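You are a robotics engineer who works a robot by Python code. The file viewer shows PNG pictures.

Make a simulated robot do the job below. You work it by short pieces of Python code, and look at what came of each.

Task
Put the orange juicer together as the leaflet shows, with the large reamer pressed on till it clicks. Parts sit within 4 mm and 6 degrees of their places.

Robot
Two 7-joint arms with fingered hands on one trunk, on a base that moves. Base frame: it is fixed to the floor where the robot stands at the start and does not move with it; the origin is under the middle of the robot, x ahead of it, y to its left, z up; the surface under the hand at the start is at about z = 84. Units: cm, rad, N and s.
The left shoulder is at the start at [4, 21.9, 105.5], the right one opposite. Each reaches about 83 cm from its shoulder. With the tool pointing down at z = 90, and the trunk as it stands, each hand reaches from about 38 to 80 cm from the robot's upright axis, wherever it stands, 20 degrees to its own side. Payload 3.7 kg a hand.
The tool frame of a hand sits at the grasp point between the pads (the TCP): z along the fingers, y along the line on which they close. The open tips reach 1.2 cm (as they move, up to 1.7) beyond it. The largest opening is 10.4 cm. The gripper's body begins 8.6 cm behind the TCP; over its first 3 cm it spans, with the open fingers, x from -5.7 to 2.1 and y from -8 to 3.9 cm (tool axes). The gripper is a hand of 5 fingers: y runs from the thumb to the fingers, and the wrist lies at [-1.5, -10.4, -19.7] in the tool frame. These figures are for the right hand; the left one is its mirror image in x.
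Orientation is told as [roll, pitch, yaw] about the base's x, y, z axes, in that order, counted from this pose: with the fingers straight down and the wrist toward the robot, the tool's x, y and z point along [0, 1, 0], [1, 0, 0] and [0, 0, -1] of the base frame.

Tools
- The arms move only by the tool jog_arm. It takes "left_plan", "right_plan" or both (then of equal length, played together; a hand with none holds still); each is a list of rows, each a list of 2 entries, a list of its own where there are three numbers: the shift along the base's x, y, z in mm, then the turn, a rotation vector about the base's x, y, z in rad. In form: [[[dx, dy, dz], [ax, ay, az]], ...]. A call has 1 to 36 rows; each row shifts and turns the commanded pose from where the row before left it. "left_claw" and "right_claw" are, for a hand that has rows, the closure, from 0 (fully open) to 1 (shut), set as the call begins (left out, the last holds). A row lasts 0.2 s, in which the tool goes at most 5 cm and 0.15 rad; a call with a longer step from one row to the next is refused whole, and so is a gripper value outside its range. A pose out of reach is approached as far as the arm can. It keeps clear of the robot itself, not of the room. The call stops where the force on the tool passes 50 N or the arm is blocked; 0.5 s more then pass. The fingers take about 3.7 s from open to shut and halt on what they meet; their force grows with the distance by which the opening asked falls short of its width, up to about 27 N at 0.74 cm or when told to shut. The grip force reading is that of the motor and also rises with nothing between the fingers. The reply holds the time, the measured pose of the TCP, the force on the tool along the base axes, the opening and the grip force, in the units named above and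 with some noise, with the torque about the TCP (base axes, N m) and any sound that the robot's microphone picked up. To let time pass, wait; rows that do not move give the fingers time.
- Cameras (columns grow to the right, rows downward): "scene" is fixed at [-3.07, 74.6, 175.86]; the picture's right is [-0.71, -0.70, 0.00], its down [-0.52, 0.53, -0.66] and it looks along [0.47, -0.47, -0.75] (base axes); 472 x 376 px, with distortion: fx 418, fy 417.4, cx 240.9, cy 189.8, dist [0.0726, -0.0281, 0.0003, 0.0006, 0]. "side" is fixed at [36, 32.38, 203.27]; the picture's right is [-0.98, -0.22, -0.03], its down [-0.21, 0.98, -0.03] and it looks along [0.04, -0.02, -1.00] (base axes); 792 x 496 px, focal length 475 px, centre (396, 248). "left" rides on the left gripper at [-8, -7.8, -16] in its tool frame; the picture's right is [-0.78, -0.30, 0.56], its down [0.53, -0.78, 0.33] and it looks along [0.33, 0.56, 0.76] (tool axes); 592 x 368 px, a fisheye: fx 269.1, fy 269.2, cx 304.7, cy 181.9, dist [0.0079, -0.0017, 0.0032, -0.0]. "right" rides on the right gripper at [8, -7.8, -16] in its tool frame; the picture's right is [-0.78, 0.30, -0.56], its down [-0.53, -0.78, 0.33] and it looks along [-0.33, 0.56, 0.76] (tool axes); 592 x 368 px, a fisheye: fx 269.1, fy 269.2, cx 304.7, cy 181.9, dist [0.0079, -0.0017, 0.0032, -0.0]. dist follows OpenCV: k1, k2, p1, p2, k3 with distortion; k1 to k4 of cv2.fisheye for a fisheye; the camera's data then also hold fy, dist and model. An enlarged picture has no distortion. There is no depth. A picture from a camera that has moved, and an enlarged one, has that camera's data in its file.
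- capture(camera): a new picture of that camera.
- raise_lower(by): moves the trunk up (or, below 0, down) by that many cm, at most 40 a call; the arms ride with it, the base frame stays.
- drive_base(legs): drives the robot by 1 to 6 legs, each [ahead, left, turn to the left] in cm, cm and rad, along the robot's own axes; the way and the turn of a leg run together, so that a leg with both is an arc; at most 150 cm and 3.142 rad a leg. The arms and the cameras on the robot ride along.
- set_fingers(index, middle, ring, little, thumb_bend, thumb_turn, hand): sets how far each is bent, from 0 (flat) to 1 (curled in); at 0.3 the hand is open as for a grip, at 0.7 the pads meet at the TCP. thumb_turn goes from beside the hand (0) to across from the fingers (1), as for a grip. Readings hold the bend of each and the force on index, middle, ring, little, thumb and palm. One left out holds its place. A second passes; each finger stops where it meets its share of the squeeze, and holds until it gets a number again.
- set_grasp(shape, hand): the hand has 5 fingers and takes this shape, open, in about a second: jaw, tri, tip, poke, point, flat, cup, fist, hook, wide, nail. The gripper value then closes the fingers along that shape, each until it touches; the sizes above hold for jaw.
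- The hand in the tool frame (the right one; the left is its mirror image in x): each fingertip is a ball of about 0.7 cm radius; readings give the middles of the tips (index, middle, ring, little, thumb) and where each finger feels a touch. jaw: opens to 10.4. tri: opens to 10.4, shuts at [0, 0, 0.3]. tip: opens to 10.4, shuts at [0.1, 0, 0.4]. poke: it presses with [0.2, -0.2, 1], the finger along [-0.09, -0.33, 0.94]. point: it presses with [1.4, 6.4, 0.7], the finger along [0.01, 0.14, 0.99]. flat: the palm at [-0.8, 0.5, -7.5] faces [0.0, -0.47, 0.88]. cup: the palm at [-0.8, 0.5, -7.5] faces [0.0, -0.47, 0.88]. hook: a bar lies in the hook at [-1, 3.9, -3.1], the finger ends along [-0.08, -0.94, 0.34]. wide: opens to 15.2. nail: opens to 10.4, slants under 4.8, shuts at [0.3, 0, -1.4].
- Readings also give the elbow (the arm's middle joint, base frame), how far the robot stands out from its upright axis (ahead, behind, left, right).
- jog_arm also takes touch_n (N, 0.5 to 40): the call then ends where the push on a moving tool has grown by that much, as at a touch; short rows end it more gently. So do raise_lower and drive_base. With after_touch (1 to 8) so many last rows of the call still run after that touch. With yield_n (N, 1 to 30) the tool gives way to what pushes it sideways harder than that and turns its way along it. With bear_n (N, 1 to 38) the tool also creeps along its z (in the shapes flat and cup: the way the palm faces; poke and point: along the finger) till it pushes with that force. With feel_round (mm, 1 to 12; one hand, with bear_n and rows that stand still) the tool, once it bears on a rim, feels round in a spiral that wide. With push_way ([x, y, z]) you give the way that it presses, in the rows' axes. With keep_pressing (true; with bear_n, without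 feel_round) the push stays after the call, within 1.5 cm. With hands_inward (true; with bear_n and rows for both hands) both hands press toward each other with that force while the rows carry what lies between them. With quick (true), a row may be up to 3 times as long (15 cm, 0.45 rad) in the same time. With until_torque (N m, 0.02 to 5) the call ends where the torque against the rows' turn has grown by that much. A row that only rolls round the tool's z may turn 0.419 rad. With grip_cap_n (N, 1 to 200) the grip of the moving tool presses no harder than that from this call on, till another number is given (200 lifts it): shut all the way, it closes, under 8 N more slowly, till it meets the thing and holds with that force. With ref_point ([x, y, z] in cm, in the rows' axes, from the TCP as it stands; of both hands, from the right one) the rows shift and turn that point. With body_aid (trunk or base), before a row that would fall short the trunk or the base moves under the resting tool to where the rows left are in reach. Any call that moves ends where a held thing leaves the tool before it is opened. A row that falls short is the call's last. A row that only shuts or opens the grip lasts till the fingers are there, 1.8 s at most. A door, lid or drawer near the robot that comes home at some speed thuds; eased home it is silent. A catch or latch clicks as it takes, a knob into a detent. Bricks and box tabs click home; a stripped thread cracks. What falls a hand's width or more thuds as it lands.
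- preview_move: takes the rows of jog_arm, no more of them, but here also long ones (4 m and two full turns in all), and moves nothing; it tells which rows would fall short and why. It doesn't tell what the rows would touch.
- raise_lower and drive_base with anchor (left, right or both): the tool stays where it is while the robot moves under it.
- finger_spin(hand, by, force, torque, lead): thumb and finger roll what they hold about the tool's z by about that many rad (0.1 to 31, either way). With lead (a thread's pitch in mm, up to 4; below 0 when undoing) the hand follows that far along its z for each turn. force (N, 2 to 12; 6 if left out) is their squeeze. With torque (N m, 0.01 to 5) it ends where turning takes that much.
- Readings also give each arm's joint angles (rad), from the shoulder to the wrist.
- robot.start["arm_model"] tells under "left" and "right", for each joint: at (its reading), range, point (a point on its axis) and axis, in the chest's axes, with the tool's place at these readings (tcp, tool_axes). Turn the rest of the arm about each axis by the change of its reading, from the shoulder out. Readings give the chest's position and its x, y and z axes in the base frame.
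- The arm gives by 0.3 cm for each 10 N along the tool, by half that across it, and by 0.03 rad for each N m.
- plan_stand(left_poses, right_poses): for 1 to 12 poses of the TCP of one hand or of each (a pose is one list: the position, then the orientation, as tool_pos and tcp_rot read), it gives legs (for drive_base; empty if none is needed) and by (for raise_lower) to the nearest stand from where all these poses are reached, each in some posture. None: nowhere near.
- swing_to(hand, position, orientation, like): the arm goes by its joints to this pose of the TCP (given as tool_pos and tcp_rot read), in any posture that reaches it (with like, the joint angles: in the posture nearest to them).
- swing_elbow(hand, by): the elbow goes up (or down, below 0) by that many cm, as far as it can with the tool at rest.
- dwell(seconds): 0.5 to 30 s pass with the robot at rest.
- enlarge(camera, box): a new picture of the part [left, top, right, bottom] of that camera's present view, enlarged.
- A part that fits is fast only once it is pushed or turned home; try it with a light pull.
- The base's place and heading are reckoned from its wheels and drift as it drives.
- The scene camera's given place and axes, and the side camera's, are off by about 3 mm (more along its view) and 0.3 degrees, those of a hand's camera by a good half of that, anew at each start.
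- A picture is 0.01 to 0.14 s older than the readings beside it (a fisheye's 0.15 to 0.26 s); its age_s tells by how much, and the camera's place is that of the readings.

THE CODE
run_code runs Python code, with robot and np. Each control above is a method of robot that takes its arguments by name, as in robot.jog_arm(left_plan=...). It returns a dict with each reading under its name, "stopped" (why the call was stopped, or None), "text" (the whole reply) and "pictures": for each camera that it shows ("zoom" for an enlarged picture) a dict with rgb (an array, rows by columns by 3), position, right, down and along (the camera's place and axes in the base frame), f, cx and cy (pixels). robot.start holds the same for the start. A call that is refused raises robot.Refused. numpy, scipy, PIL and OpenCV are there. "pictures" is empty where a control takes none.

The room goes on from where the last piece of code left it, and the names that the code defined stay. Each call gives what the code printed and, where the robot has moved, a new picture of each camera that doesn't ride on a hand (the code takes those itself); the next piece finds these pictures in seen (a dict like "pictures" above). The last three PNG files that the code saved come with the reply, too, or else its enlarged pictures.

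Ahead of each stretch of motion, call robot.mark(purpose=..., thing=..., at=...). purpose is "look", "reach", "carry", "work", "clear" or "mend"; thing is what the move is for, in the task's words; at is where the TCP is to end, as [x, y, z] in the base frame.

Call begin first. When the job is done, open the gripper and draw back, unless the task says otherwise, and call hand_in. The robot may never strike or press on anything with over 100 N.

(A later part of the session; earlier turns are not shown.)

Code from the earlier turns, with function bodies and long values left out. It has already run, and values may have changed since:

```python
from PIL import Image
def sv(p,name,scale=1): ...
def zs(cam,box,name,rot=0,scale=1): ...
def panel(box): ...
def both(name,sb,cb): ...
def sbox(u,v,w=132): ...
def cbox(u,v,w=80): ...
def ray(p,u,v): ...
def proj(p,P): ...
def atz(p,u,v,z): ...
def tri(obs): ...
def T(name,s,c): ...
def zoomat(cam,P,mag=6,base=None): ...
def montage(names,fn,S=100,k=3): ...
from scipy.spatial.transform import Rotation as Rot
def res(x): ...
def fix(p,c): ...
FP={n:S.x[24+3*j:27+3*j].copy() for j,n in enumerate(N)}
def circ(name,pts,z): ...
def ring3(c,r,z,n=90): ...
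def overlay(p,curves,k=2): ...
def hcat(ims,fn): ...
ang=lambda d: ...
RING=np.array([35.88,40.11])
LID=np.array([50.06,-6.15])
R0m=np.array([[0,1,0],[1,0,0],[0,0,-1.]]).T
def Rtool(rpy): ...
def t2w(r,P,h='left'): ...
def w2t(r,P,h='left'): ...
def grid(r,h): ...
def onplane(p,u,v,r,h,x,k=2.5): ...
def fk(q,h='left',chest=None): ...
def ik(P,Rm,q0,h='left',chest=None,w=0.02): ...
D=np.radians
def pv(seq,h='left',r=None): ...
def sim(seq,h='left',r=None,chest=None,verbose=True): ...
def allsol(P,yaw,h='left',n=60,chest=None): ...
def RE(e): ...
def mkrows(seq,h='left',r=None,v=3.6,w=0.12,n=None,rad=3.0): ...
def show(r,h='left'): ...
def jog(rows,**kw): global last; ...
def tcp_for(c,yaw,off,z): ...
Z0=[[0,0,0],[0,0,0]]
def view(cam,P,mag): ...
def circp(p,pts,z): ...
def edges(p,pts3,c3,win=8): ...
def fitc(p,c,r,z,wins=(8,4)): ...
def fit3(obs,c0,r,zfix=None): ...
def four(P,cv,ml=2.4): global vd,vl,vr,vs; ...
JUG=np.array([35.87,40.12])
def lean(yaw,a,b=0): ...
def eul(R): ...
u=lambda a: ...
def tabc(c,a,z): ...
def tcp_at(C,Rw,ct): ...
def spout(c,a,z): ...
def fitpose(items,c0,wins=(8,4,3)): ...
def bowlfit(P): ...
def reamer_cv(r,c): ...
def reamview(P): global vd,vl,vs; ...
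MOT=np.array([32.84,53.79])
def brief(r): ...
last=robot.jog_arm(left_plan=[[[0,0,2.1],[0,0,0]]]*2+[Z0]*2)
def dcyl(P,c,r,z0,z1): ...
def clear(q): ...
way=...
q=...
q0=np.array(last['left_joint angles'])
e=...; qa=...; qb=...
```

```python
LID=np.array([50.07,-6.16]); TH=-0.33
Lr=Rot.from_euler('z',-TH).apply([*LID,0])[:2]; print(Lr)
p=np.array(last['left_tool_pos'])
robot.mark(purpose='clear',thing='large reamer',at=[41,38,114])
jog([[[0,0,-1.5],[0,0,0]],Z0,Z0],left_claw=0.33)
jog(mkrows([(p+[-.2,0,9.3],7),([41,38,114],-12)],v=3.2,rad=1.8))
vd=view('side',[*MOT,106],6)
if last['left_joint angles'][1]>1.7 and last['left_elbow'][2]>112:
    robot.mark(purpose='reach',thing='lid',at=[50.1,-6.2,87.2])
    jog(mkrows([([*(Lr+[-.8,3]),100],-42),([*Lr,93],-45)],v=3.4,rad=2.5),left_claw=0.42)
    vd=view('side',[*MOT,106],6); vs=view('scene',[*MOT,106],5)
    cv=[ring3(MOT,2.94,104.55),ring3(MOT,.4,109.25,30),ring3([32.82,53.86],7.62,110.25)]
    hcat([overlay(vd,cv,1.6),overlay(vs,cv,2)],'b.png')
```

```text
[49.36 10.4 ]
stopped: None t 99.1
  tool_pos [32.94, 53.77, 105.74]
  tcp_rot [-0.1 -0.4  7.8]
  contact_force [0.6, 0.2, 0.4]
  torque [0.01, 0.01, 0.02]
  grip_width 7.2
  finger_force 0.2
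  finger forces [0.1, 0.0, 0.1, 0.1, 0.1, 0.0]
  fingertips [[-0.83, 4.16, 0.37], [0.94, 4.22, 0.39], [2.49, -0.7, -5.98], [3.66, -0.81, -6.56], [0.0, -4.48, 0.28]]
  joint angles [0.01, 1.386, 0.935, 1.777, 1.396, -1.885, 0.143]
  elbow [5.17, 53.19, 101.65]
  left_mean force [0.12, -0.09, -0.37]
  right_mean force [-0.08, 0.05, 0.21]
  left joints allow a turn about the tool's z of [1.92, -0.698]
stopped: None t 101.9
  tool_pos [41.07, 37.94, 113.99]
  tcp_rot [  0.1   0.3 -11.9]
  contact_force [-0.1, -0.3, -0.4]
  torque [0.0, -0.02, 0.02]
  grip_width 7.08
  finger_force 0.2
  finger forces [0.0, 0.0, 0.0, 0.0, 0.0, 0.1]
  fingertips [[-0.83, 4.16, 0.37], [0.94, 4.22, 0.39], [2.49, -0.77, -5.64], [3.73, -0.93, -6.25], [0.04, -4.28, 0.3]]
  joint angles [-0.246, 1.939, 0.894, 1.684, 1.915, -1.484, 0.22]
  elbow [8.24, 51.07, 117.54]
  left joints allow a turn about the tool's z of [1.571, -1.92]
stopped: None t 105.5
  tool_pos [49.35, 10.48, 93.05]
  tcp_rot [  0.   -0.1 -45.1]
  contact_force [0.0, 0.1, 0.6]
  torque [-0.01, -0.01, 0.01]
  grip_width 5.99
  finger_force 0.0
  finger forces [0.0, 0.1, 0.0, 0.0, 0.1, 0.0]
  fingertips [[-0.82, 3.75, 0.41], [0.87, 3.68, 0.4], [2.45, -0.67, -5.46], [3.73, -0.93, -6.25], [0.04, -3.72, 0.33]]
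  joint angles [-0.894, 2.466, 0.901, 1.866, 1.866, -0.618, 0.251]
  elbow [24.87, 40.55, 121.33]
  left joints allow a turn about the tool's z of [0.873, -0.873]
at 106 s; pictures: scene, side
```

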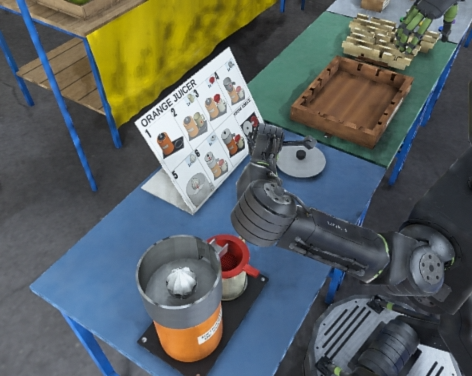

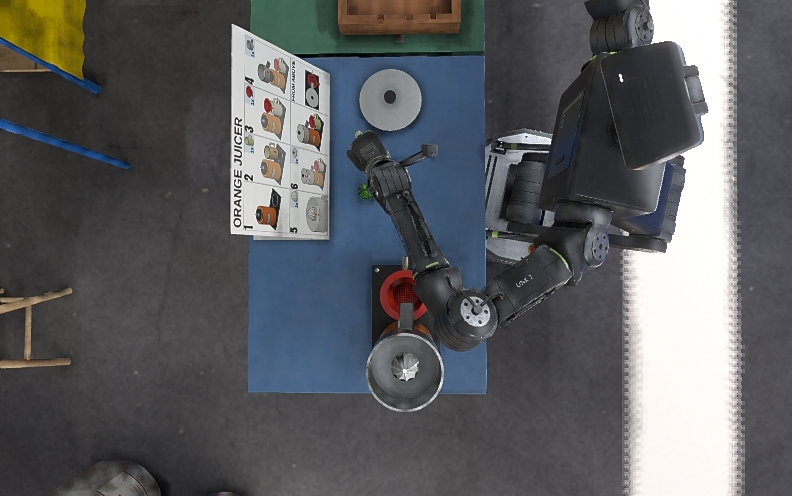

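View /workdir/runs/start0/b.png

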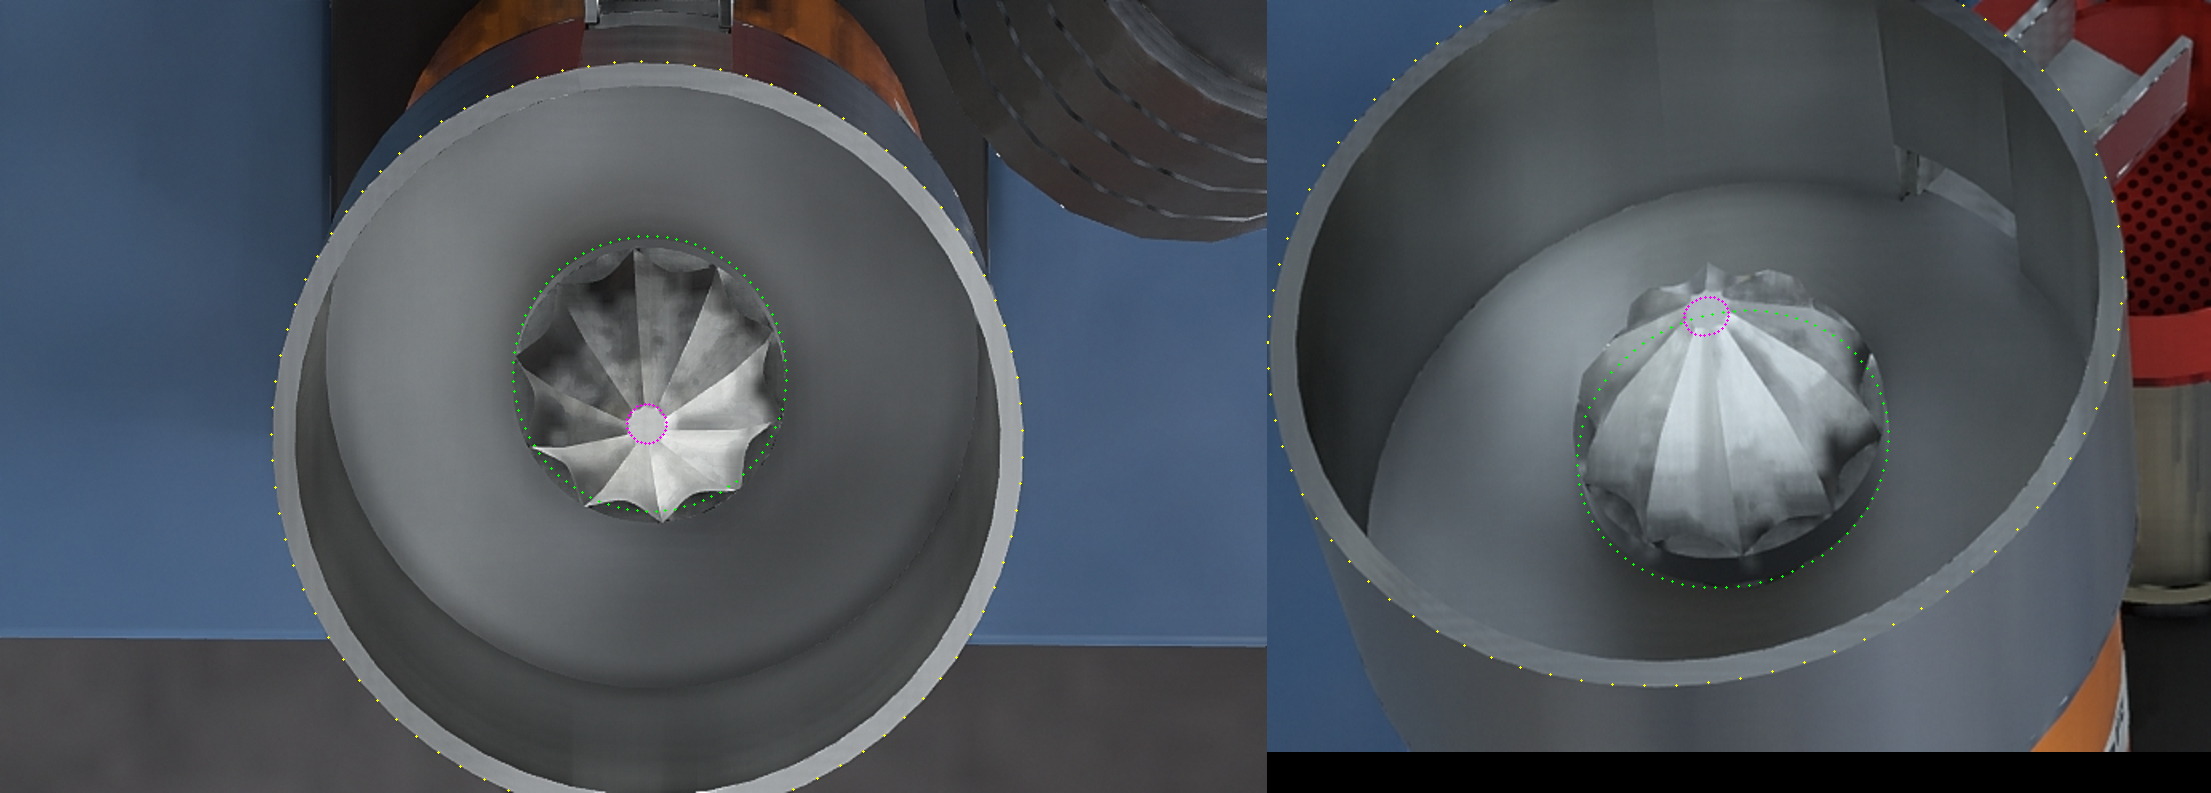

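```python
last=robot.drive_base(legs=[[0,0,TH]]); show(last); print(last['robot x, y, heading'])
cv=[ring3(LID,7.8,84.9),ring3(LID,1.5,87.6,40),t2w(last,last['left_fingertips'])]
vl=view('left',[*LID,88],2.4); vs=view('scene',[*LID,90],5); vd=view('side',[*LID,90],5)
hcat([overlay(vl,cv,1.5),overlay(vd,cv,1.3)],'a.png'); print(fitc(vl,LID,7.8,84.9,(14,5)))
```

```text
stopped: None t 107.2
  tool_pos [50.03, -6.74, 93.03]
  tcp_rot [  0.   -0.1 -64.6]
  contact_force [-0.4, 0.4, -0.5]
  torque [0.01, -0.03, 0.0]
  grip_width 5.99
  finger_force 0.0
  finger forces [0.0, 0.1, 0.0, 0.1, 0.1, 0.0]
  fingertips [[-0.82, 3.75, 0.41], [0.87, 3.68, 0.4], [2.45, -0.67, -5.46], [3.73, -0.93, -6.25], [0.04, -3.72, 0.33]]
  joint angles [-0.894, 2.466, 0.901, 1.866, 1.866, -0.618, 0.251]
  elbow [37.06, 29.91, 120.99]
[0.05, 0.21, -0.342]
(array([49.73, -6.47]), 7.89, 105)
at 107 s; pictures: scene, side, a.png
```

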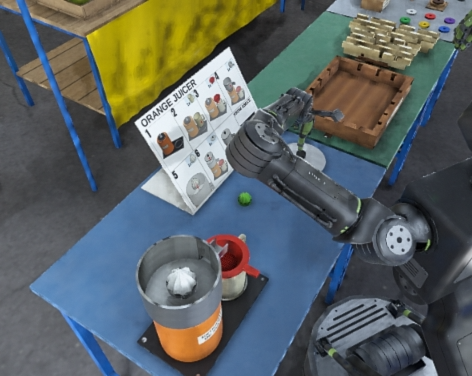

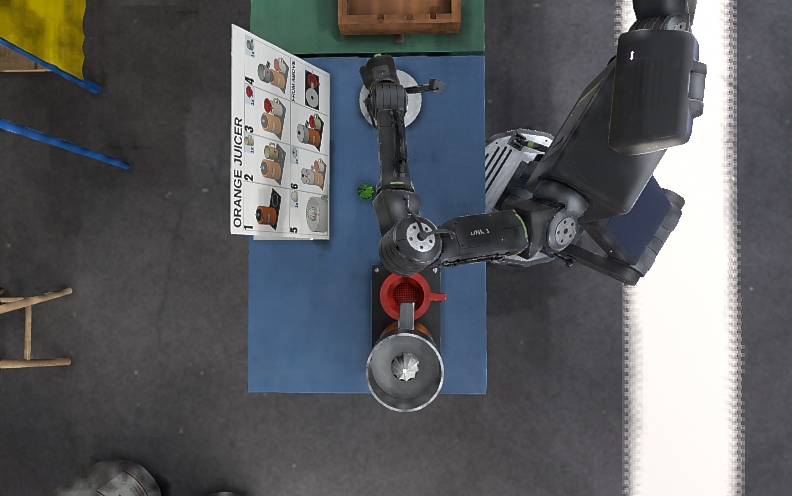

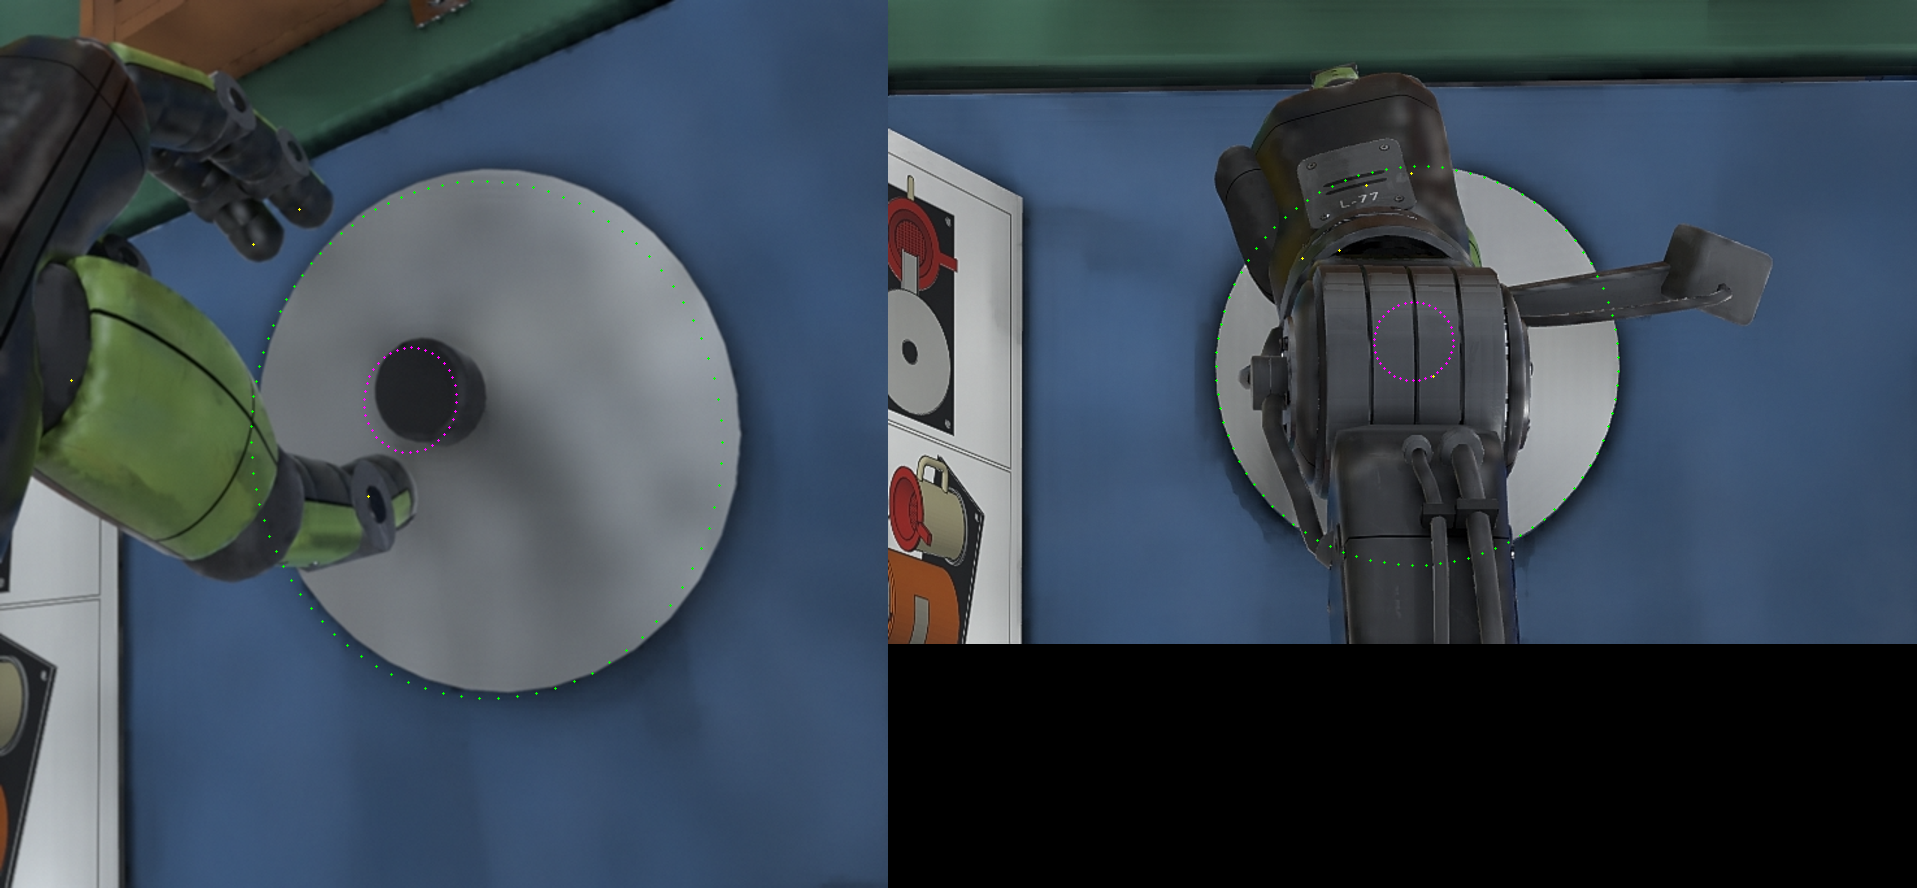

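```python
p=np.array(last['left_tool_pos']); yl=-64.6
robot.mark(purpose='reach',thing='lid',at=[49.78,-6.45,87.2])
jog(mkrows([([49.78,-6.45,87.2],yl)],v=1.4),left_claw=0.52)
jog([Z0]*7,left_claw=1.0,grip_cap_n=20)
if last['left_finger forces'][4]>8:
    robot.mark(purpose='carry',thing='lid',at=[32.8,53.9,112.9])
    p=np.array(last['left_tool_pos'])
    jog(mkrows([(p+[0,0.5,8],yl)],v=1.6))
heldc=np.array([0,-.05,2.3])
def lid_cv(r,c):
    t=np.linspace(0,2*np.pi,80); return [t2w(r,c+np.c_[R*np.cos(t),R*np.sin(t),np.full(80,-h)]) for R,h in[(7.8,0),(1.5,2.7)]]
cv=lid_cv(last,heldc); P=t2w(last,heldc)[0]
vl=view('left',P,2); vs=view('scene',P,5); vr=view('right',P,4)
hcat([overlay(v,cv,1.3) for v in(vl,vr,vs) if v is not None],'a.png')
```

```text
stopped: None t 108.9
  tool_pos [49.69, -6.49, 87.28]
  tcp_rot [  0.1   0.1 -64.7]
  contact_force [-0.1, -0.5, -0.6]
  torque [0.0, 0.01, 0.03]
  grip_width 5.0
  finger_force 0.1
  finger forces [0.1, 0.0, 0.0, 0.1, 0.1, 0.1]
  fingertips [[-0.79, 3.28, 0.43], [0.91, 3.16, 0.44], [2.45, -0.67, -5.46], [3.73, -0.93, -6.25], [0.02, -3.31, 0.27]]
  joint angles [-0.96, 2.494, 0.794, 1.908, 1.686, -0.466, 0.384]
  elbow [37.99, 28.92, 119.59]
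  left joints allow a turn about the tool's z of [0.0, 0.0]
stopped: None t 111.7
  tool_pos [49.7, -6.48, 87.29]
  tcp_rot [ -0.1  -0.1 -64.7]
  contact_force [0.3, -0.1, -1.2]
  torque [-0.02, 0.01, 0.0]
  grip_width 1.95
  finger_force 19.1
  finger forces [9.3, 9.9, 0.1, 0.0, 17.7, 0.0]
  fingertips [[-1.01, 1.37, 0.4], [1.02, 1.74, 0.25], [2.53, -0.62, -6.48], [3.75, -0.61, -7.04], [0.04, -1.96, 0.12]]
  joint angles [-0.96, 2.494, 0.794, 1.908, 1.686, -0.466, 0.384]
  elbow [37.99, 28.92, 119.59]
  left_mean force [0.0, -0.11, 0.04]
  left_touch [[-0.7, 1.1, 0.39], [0.83, 1.3, 0.38], None, None, [0.09, -1.5, 0.28]]
  right_mean force [-0.08, 0.0, -0.15]
  left joints allow a turn about the tool's z of [0.0, 0.0]
stopped: None t 114.3
  tool_pos [49.65, -5.94, 95.14]
  tcp_rot [ -0.1   0.  -64.7]
  contact_force [0.1, -0.9, -1.0]
  torque [0.01, 0.03, 0.02]
  grip_width 1.95
  finger_force 20.3
  finger forces [9.2, 10.0, 0.0, 0.0, 17.8, 0.0]
  fingertips [[-1.01, 1.37, 0.4], [1.02, 1.74, 0.25], [2.46, -0.45, -6.6], [3.75, -0.61, -7.04], [0.04, -1.96, 0.12]]
  joint angles [-0.848, 2.438, 0.913, 1.873, 1.918, -0.665, 0.213]
  elbow [36.22, 30.78, 121.74]
  left_touch [[-0.67, 1.01, 0.38], [0.8, 1.34, 0.42], None, None, [0.01, -1.51, 0.27]]
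  left joints allow a turn about the tool's z of [1.047, -1.047]
at 114 s; pictures: scene, side
```

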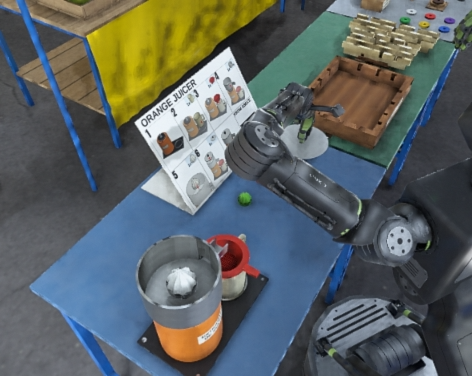

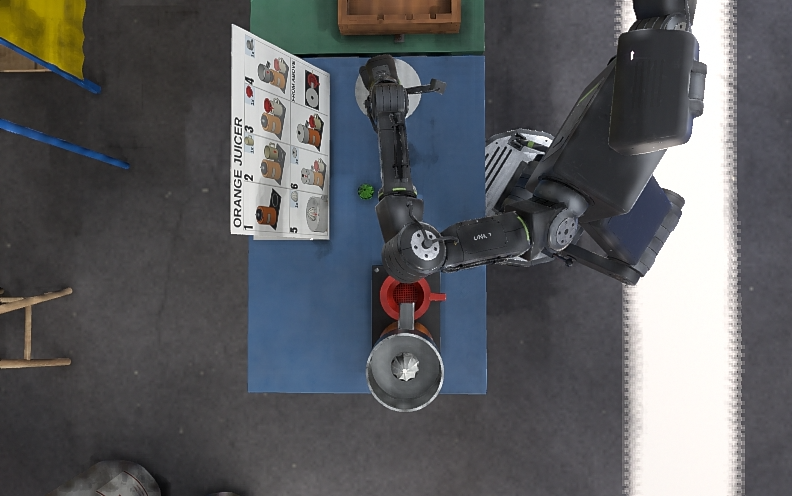

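View /workdir/runs/start0/a.png

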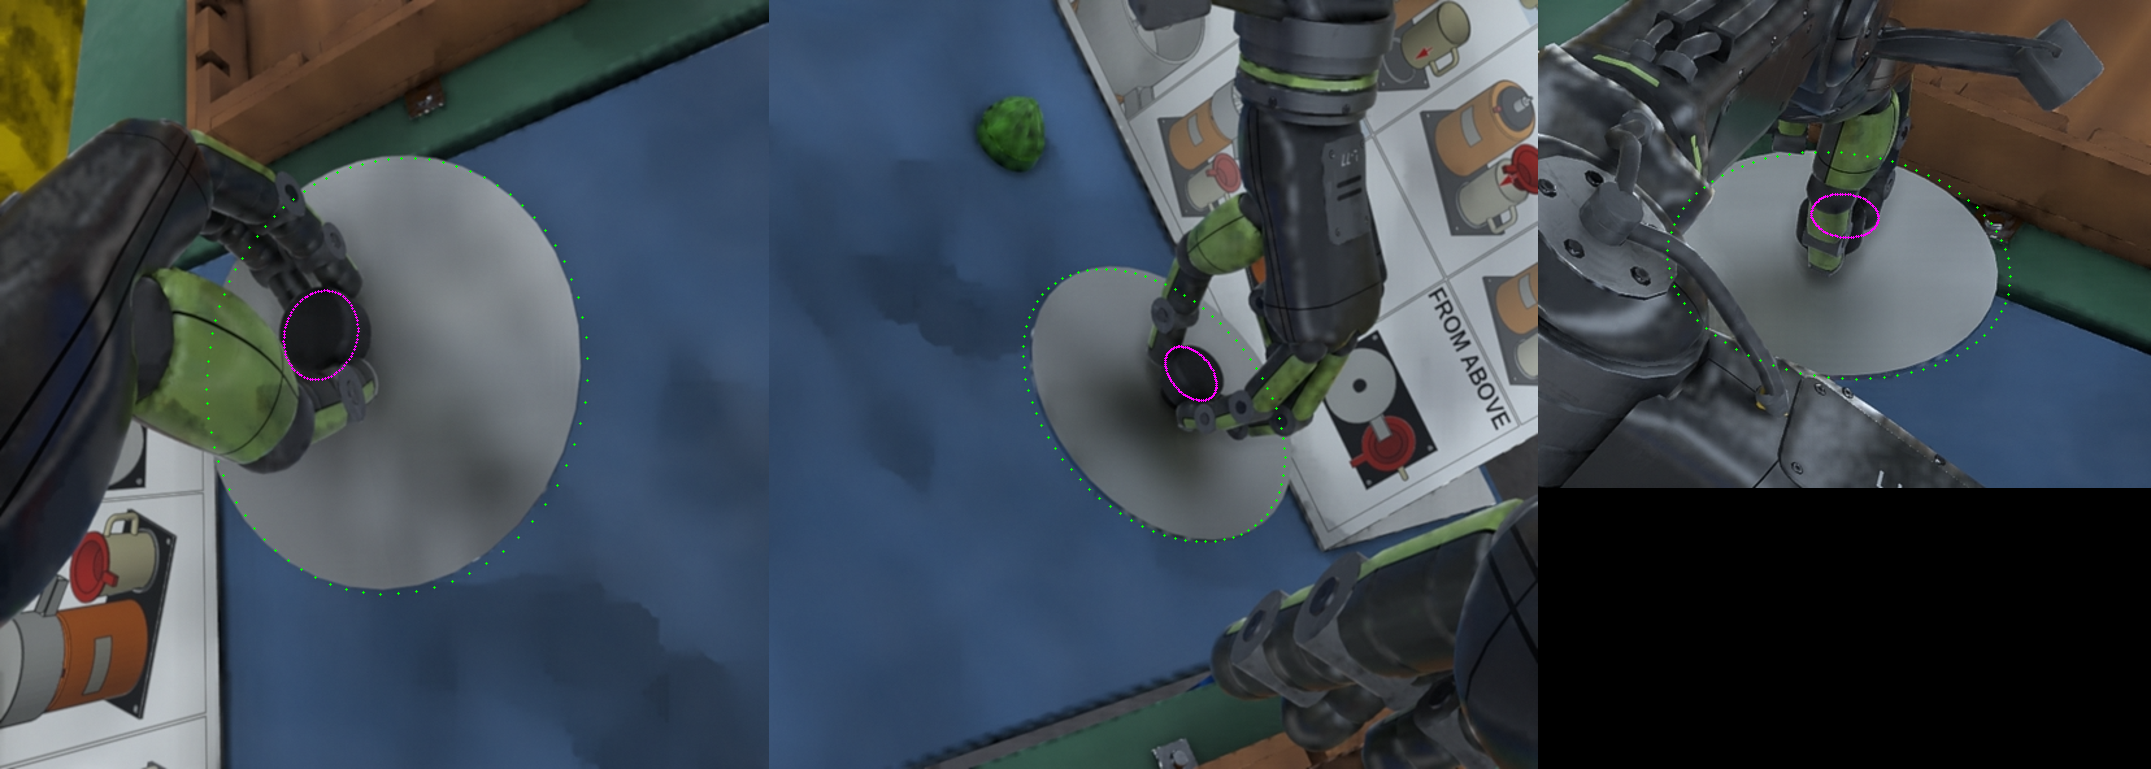

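```python
last=robot.drive_base(legs=[[0,0,0.325]]); show(last); print(last['robot x, y, heading'])
P=t2w(last,heldc)[0]; vd=view('side',P,5); c=fitc(vd,P,7.82,P[2],(14,6,3)); off=c[0]-P[:2]; print(P,c,off)
if c[2]<35 or np.linalg.norm(off)>1: off=np.zeros(2)
BW=np.array([32.82,53.86])
pt=np.r_[BW-off*.7,114.7]
rows=mkrows([([48.5,17,107],-37),([42,35,117],-12),(pt+[.4,-1,2.3],0),(pt,0)],v=3.0,rad=2)
o=robot.preview_move(left_plan=rows); print(len(rows),o['text'])
if 'every row' in o['text'] and last['stopped'] is None: jog(rows)
def lidfit(P):
    global vd,vs
    vd=view('side',P,4.5); vs=view('scene',P,3.4)
    c=fitc(vd,P,7.82,P[2],(16,6,3)); print(c)
    x,n,m,circle=fitpose([(vd,7.81,0),(vs,7.81,0)],np.r_[c[0],P[2]],(7,4,2.5)); print(x[:3],np.degrees(x[3:]),n,m)
    cv=[circle(x,7.81,0),ring3(BW,7.62,110.25)]
    hcat([overlay(vd,cv,2).crop((350,0,1250,992)),overlay(vs,cv,2.6)],'lid.png'); return x
x=lidfit(t2w(last,heldc)[0])
Image.open('lid.png').save('a.png')
```

```text
stopped: None t 116.0
  tool_pos [48.9, 10.42, 95.07]
  tcp_rot [  0.    0.1 -45.8]
  contact_force [-0.4, 0.5, -0.3]
  torque [0.0, 0.03, -0.05]
  grip_width 1.96
  finger_force 20.4
  finger forces [11.2, 11.6, 0.0, 0.1, 18.3, 0.0]
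  fingertips [[-0.85, 1.39, 0.39], [0.88, 1.68, 0.33], [2.46, -0.45, -6.6], [3.75, -0.61, -7.04], [-0.09, -2.02, 0.28]]
  joint angles [-0.848, 2.438, 0.913, 1.873, 1.918, -0.663, 0.215]
  elbow [24.2, 41.05, 121.54]
  left_touch [[-0.54, 1.21, 0.45], [0.72, 1.32, 0.45], None, None, [0.11, -1.53, 0.33]]
[0.17, -0.17, -0.009]
[48.86 10.46 92.77] (array([49.31, 10.57]), 7.82, 89) [0.45 0.12]
22 every row is in reach
left fingertips at the last pose, as now bent (base frame): [[34.1, 53.0, 114.4], [34.3, 54.7, 114.5], [32.1, 56.3, 121.4], [31.9, 57.5, 121.9], [30.6, 53.7, 114.5]]
stopped: None t 120.9
  tool_pos [32.44, 53.85, 114.62]
  tcp_rot [-0.1 -0.1  0.2]
  contact_force [-0.1, -0.1, -1.6]
  torque [0.0, -0.03, -0.01]
  grip_width 1.95
  finger_force 20.1
  finger forces [9.0, 8.7, 0.0, 0.0, 16.7, 0.1]
  fingertips [[-0.91, 1.4, 0.36], [1.01, 1.66, 0.33], [2.46, -0.45, -6.6], [3.75, -0.61, -7.04], [-0.31, -2.06, 0.28]]
  joint angles [0.162, 1.658, 0.803, 1.499, 1.621, -1.888, 0.002]
  elbow [5.28, 53.29, 110.39]
  left_touch [[-0.67, 1.08, 0.39], [0.76, 1.37, 0.47], None, None, [-0.08, -1.42, 0.3]]
  left joints allow a turn about the tool's z of [1.047, -2.443]
(array([32.43, 54.26]), 7.84, 93)
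[ 32.43  54.21 112.47] [ 1.11 -0.23] 146 177
at 121 s; pictures: scene, side
```

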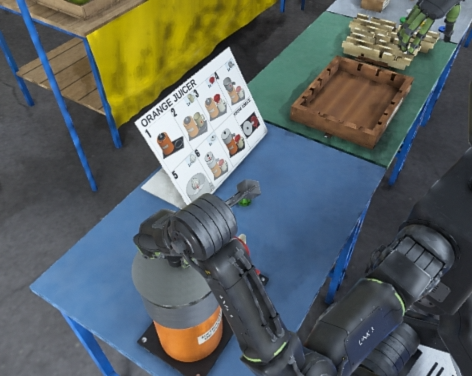

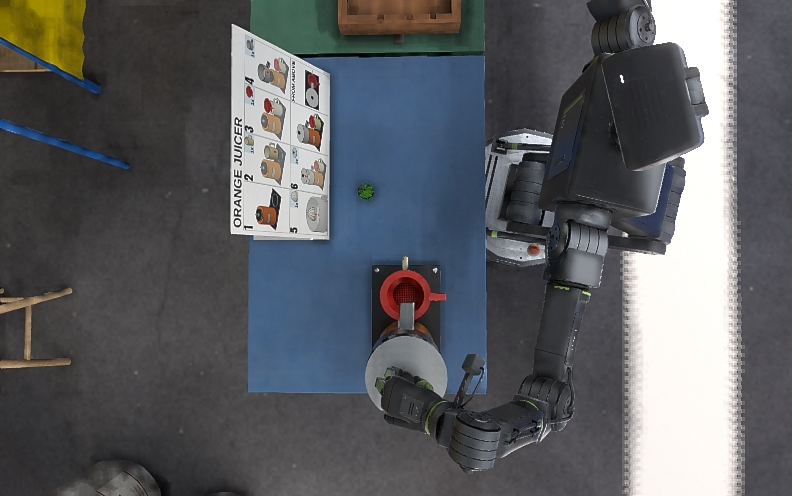

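View /workdir/runs/start0/lid.png

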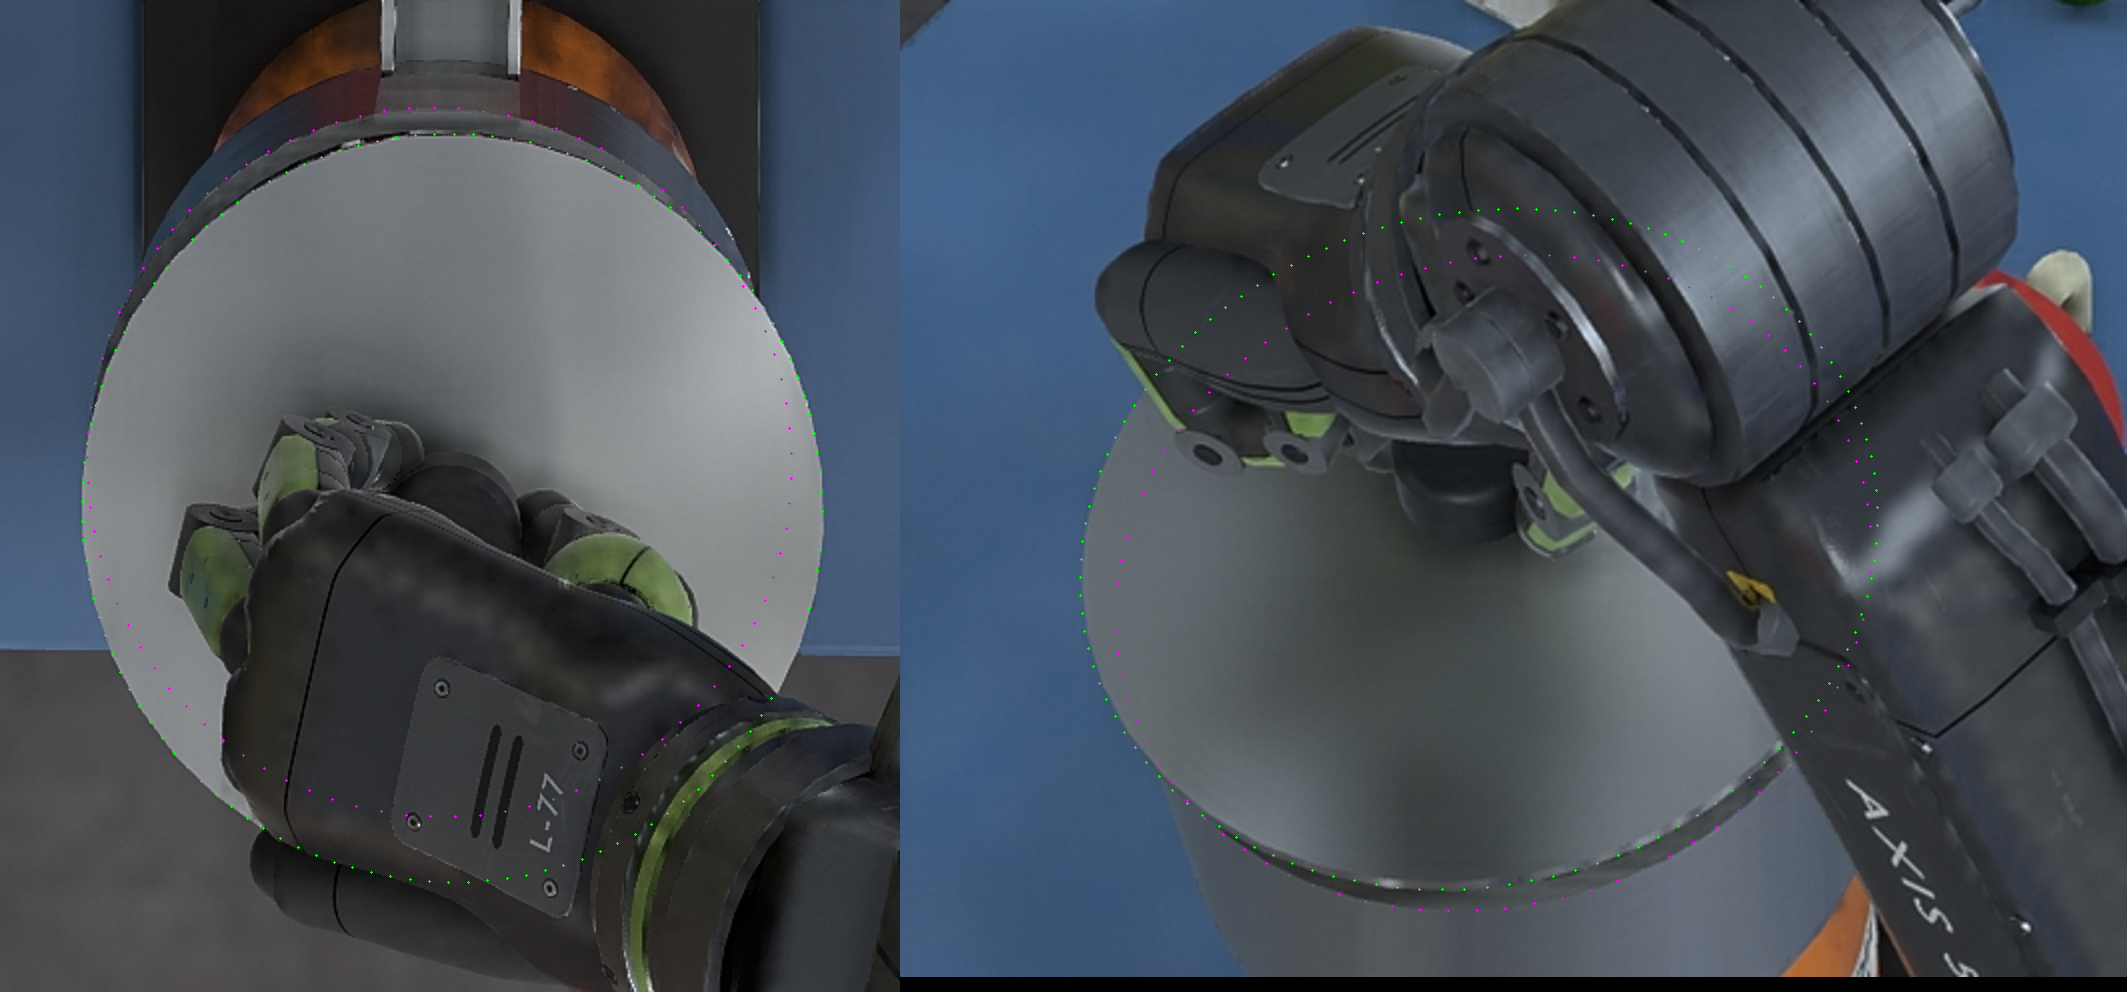

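```python
jog([[[1.9,-1.6,-2],[-.005,0,0]]]*2+[[[0,0,-2.5],[0,0,0]]]*8,touch_n=4)
x=lidfit(t2w(last,heldc)[0]+[0,.3,.1])
```

```text
stopped: stopped in row 10 (left hand): the force on the tool changed by as much as was asked; the commanded pose now lies on the row's line, as far along as the tool got t 123.7
  tool_pos [32.78, 53.85, 112.55]
  tcp_rot [-0.6 -0.3  0. ]
  contact_force [-0.3, -0.5, 0.9]
  torque [0.01, -0.04, 0.05]
  grip_width 1.95
  finger_force 19.6
  finger forces [8.5, 11.3, 0.1, 0.0, 18.4, 0.0]
  fingertips [[-0.91, 1.4, 0.36], [1.01, 1.66, 0.33], [2.46, -0.45, -6.6], [3.75, -0.61, -7.04], [-0.12, -1.99, 0.2]]
  joint angles [0.173, 1.588, 0.798, 1.56, 1.583, -1.89, 0.019]
  elbow [5.78, 53.65, 108.12]
  left_touch [[-0.68, 1.01, 0.37], [0.93, 1.27, 0.41], None, None, [0.12, -1.42, 0.28]]
  left joints allow a turn about the tool's z of [1.222, -2.618]
  stopped in row 10 (left hand) the force on the tool changed by as much as was asked; the commanded pose now lies on the row's line, as far along as the tool got
(array([32.85, 54.03]), 7.83, 94)
[ 32.86  53.97 110.57] [-0.44 -0.32] 145 167
at 124 s; pictures: scene, side
```

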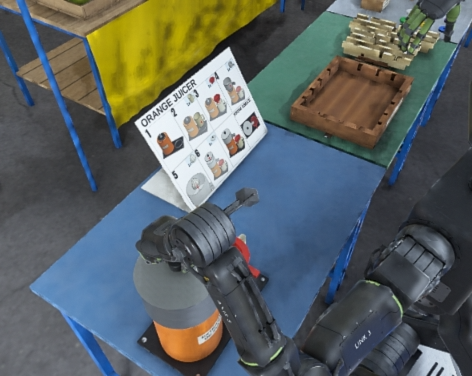

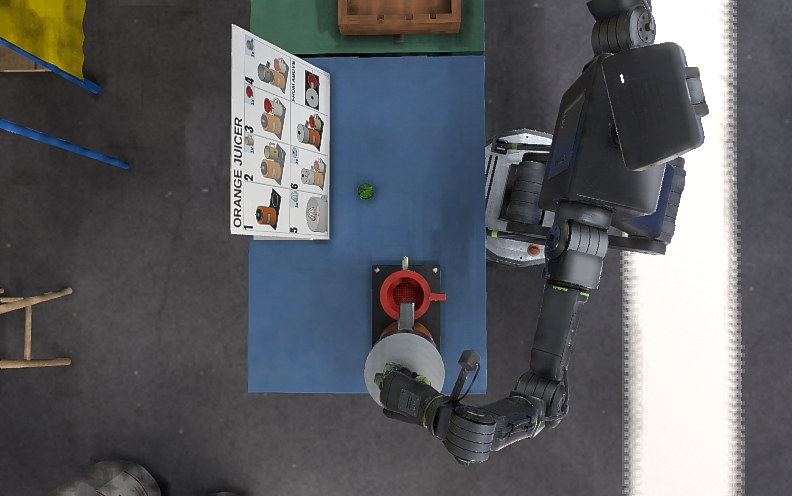

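View /workdir/runs/start0/lid.png

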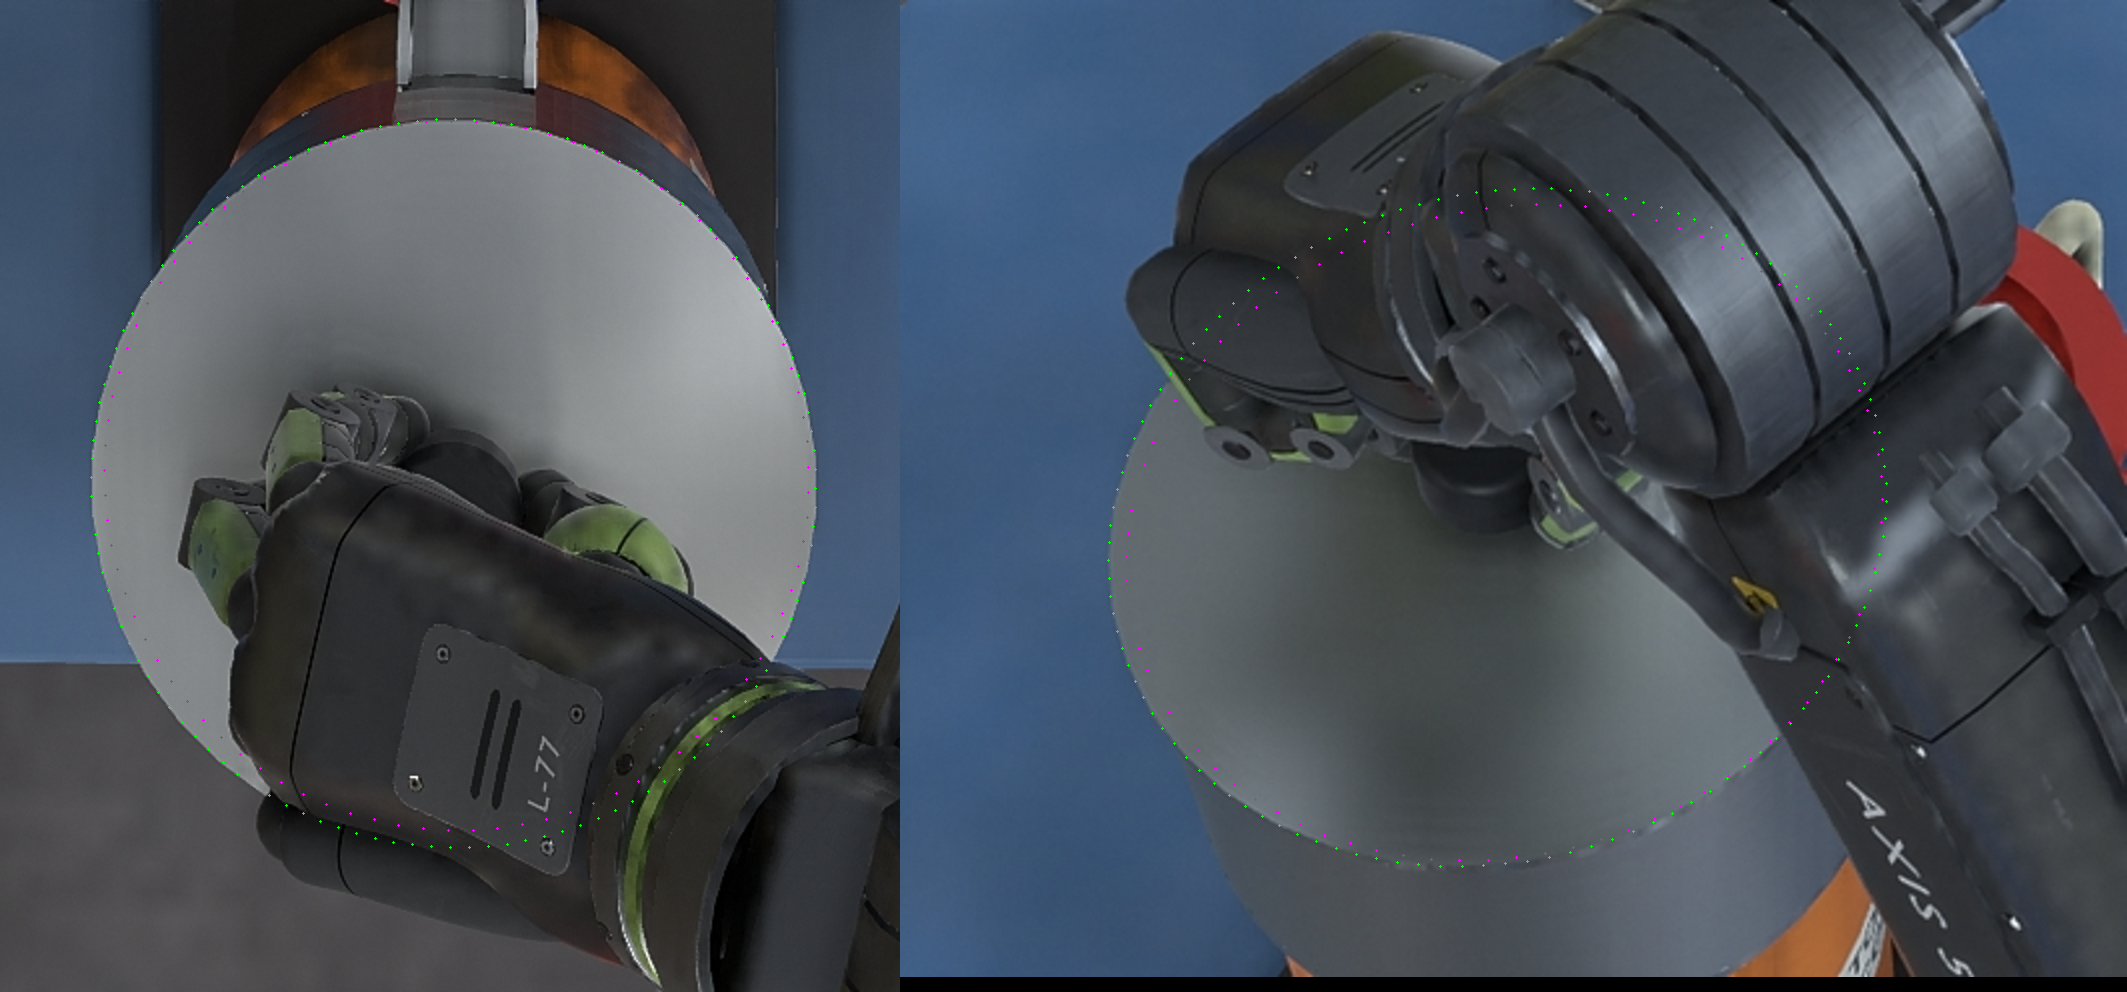

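```python
p=np.array(last['left_tool_pos'])
robot.mark(purpose='clear',thing='lid',at=[30,30,123])
jog([Z0]*3,left_claw=0.45)
rows=mkrows([(p+[0,0,6],0),([30,30,123],-10)],v=3.2,rad=2)
o=robot.preview_move(left_plan=rows); print(o['text'])
if 'every row' in o['text']: jog(rows,left_claw=0.0)
x=lidfit(np.array([*BW,110.55]))
vj=view('side',[*JUG,96],5); print('strainer',fitc(vj,JUG,5.72,96.55,(6,3)),RING)
cv=[ring3(RING,5.72,96.55),tabc(RING,-167.5,97.0),spout(MOT,-77.5,103.65),np.array([[*(RING+s*u(-77.5)),94.8] for s in np.arange(5,9,.2)]),ring3(MOT,7.81,110.55),ring3(FP['green'],2.0,84.8)]
overlay(view('side',[36,40,98],2),cv,2).save('f1.png')
vl=view('left',[34,47,98],2.2); vs=view('scene',[34,47,98],2.2)
hcat([overlay(v,[],1.6) for v in(vl,vs) if v is not None],'f2.png')
```

```text
stopped: None t 125.9
  tool_pos [32.85, 53.5, 112.58]
  tcp_rot [-0.6 -0.2  0. ]
  contact_force [-0.2, 0.6, 0.1]
  torque [-0.01, -0.01, 0.04]
  grip_width 5.77
  finger_force 0.0
  finger forces [0.0, 0.0, 0.0, 0.1, 0.1, 0.0]
  fingertips [[-0.81, 3.64, 0.34], [0.89, 3.63, 0.38], [2.5, -0.7, -5.52], [3.59, -0.78, -6.13], [-0.03, -3.7, 0.24]]
  joint angles [0.171, 1.592, 0.794, 1.564, 1.588, -1.887, 0.026]
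  elbow [5.64, 53.56, 108.48]
  left_mean force [0.04, -0.07, 0.25]
  right_mean force [0.02, -0.05, 0.14]
  left joints allow a turn about the tool's z of [1.222, -2.618]
every row is in reach
left fingertips at the last pose, as now bent (base frame): [[33.5, 28.5, 122.6], [33.8, 30.3, 122.6], [29.8, 32.6, 128.5], [29.9, 33.7, 129.2], [26.4, 30.6, 122.7]]
stopped: None t 129.3
  tool_pos [30.11, 30.04, 122.9]
  tcp_rot [ 0.   0.  -9.7]
  contact_force [-0.1, -0.3, -0.4]
  torque [0.02, 0.0, 0.0]
  grip_width 10.25
  finger_force 0.0
  finger forces [0.0, 0.0, 0.0, 0.0, 0.0, 0.0]
  fingertips [[-0.82, 5.81, 0.29], [0.93, 5.92, 0.34], [2.5, -0.7, -5.52], [3.59, -0.78, -6.13], [0.01, -5.94, 0.25]]
  joint angles [0.084, 2.094, 0.925, 1.777, 2.145, -1.696, 0.499]
  elbow [4.68, 48.56, 123.35]
  left joints allow a turn about the tool's z of [1.571, -1.396]
(array([32.83, 53.95]), 7.81, 120)
[ 32.83  53.95 110.54] [ 0.07 -0.03] 236 239
strainer (array([35.85, 40.27]), 5.73, 101) [35.88 40.11]
at 129 s; pictures: scene, side, f1.png, f2.png
```

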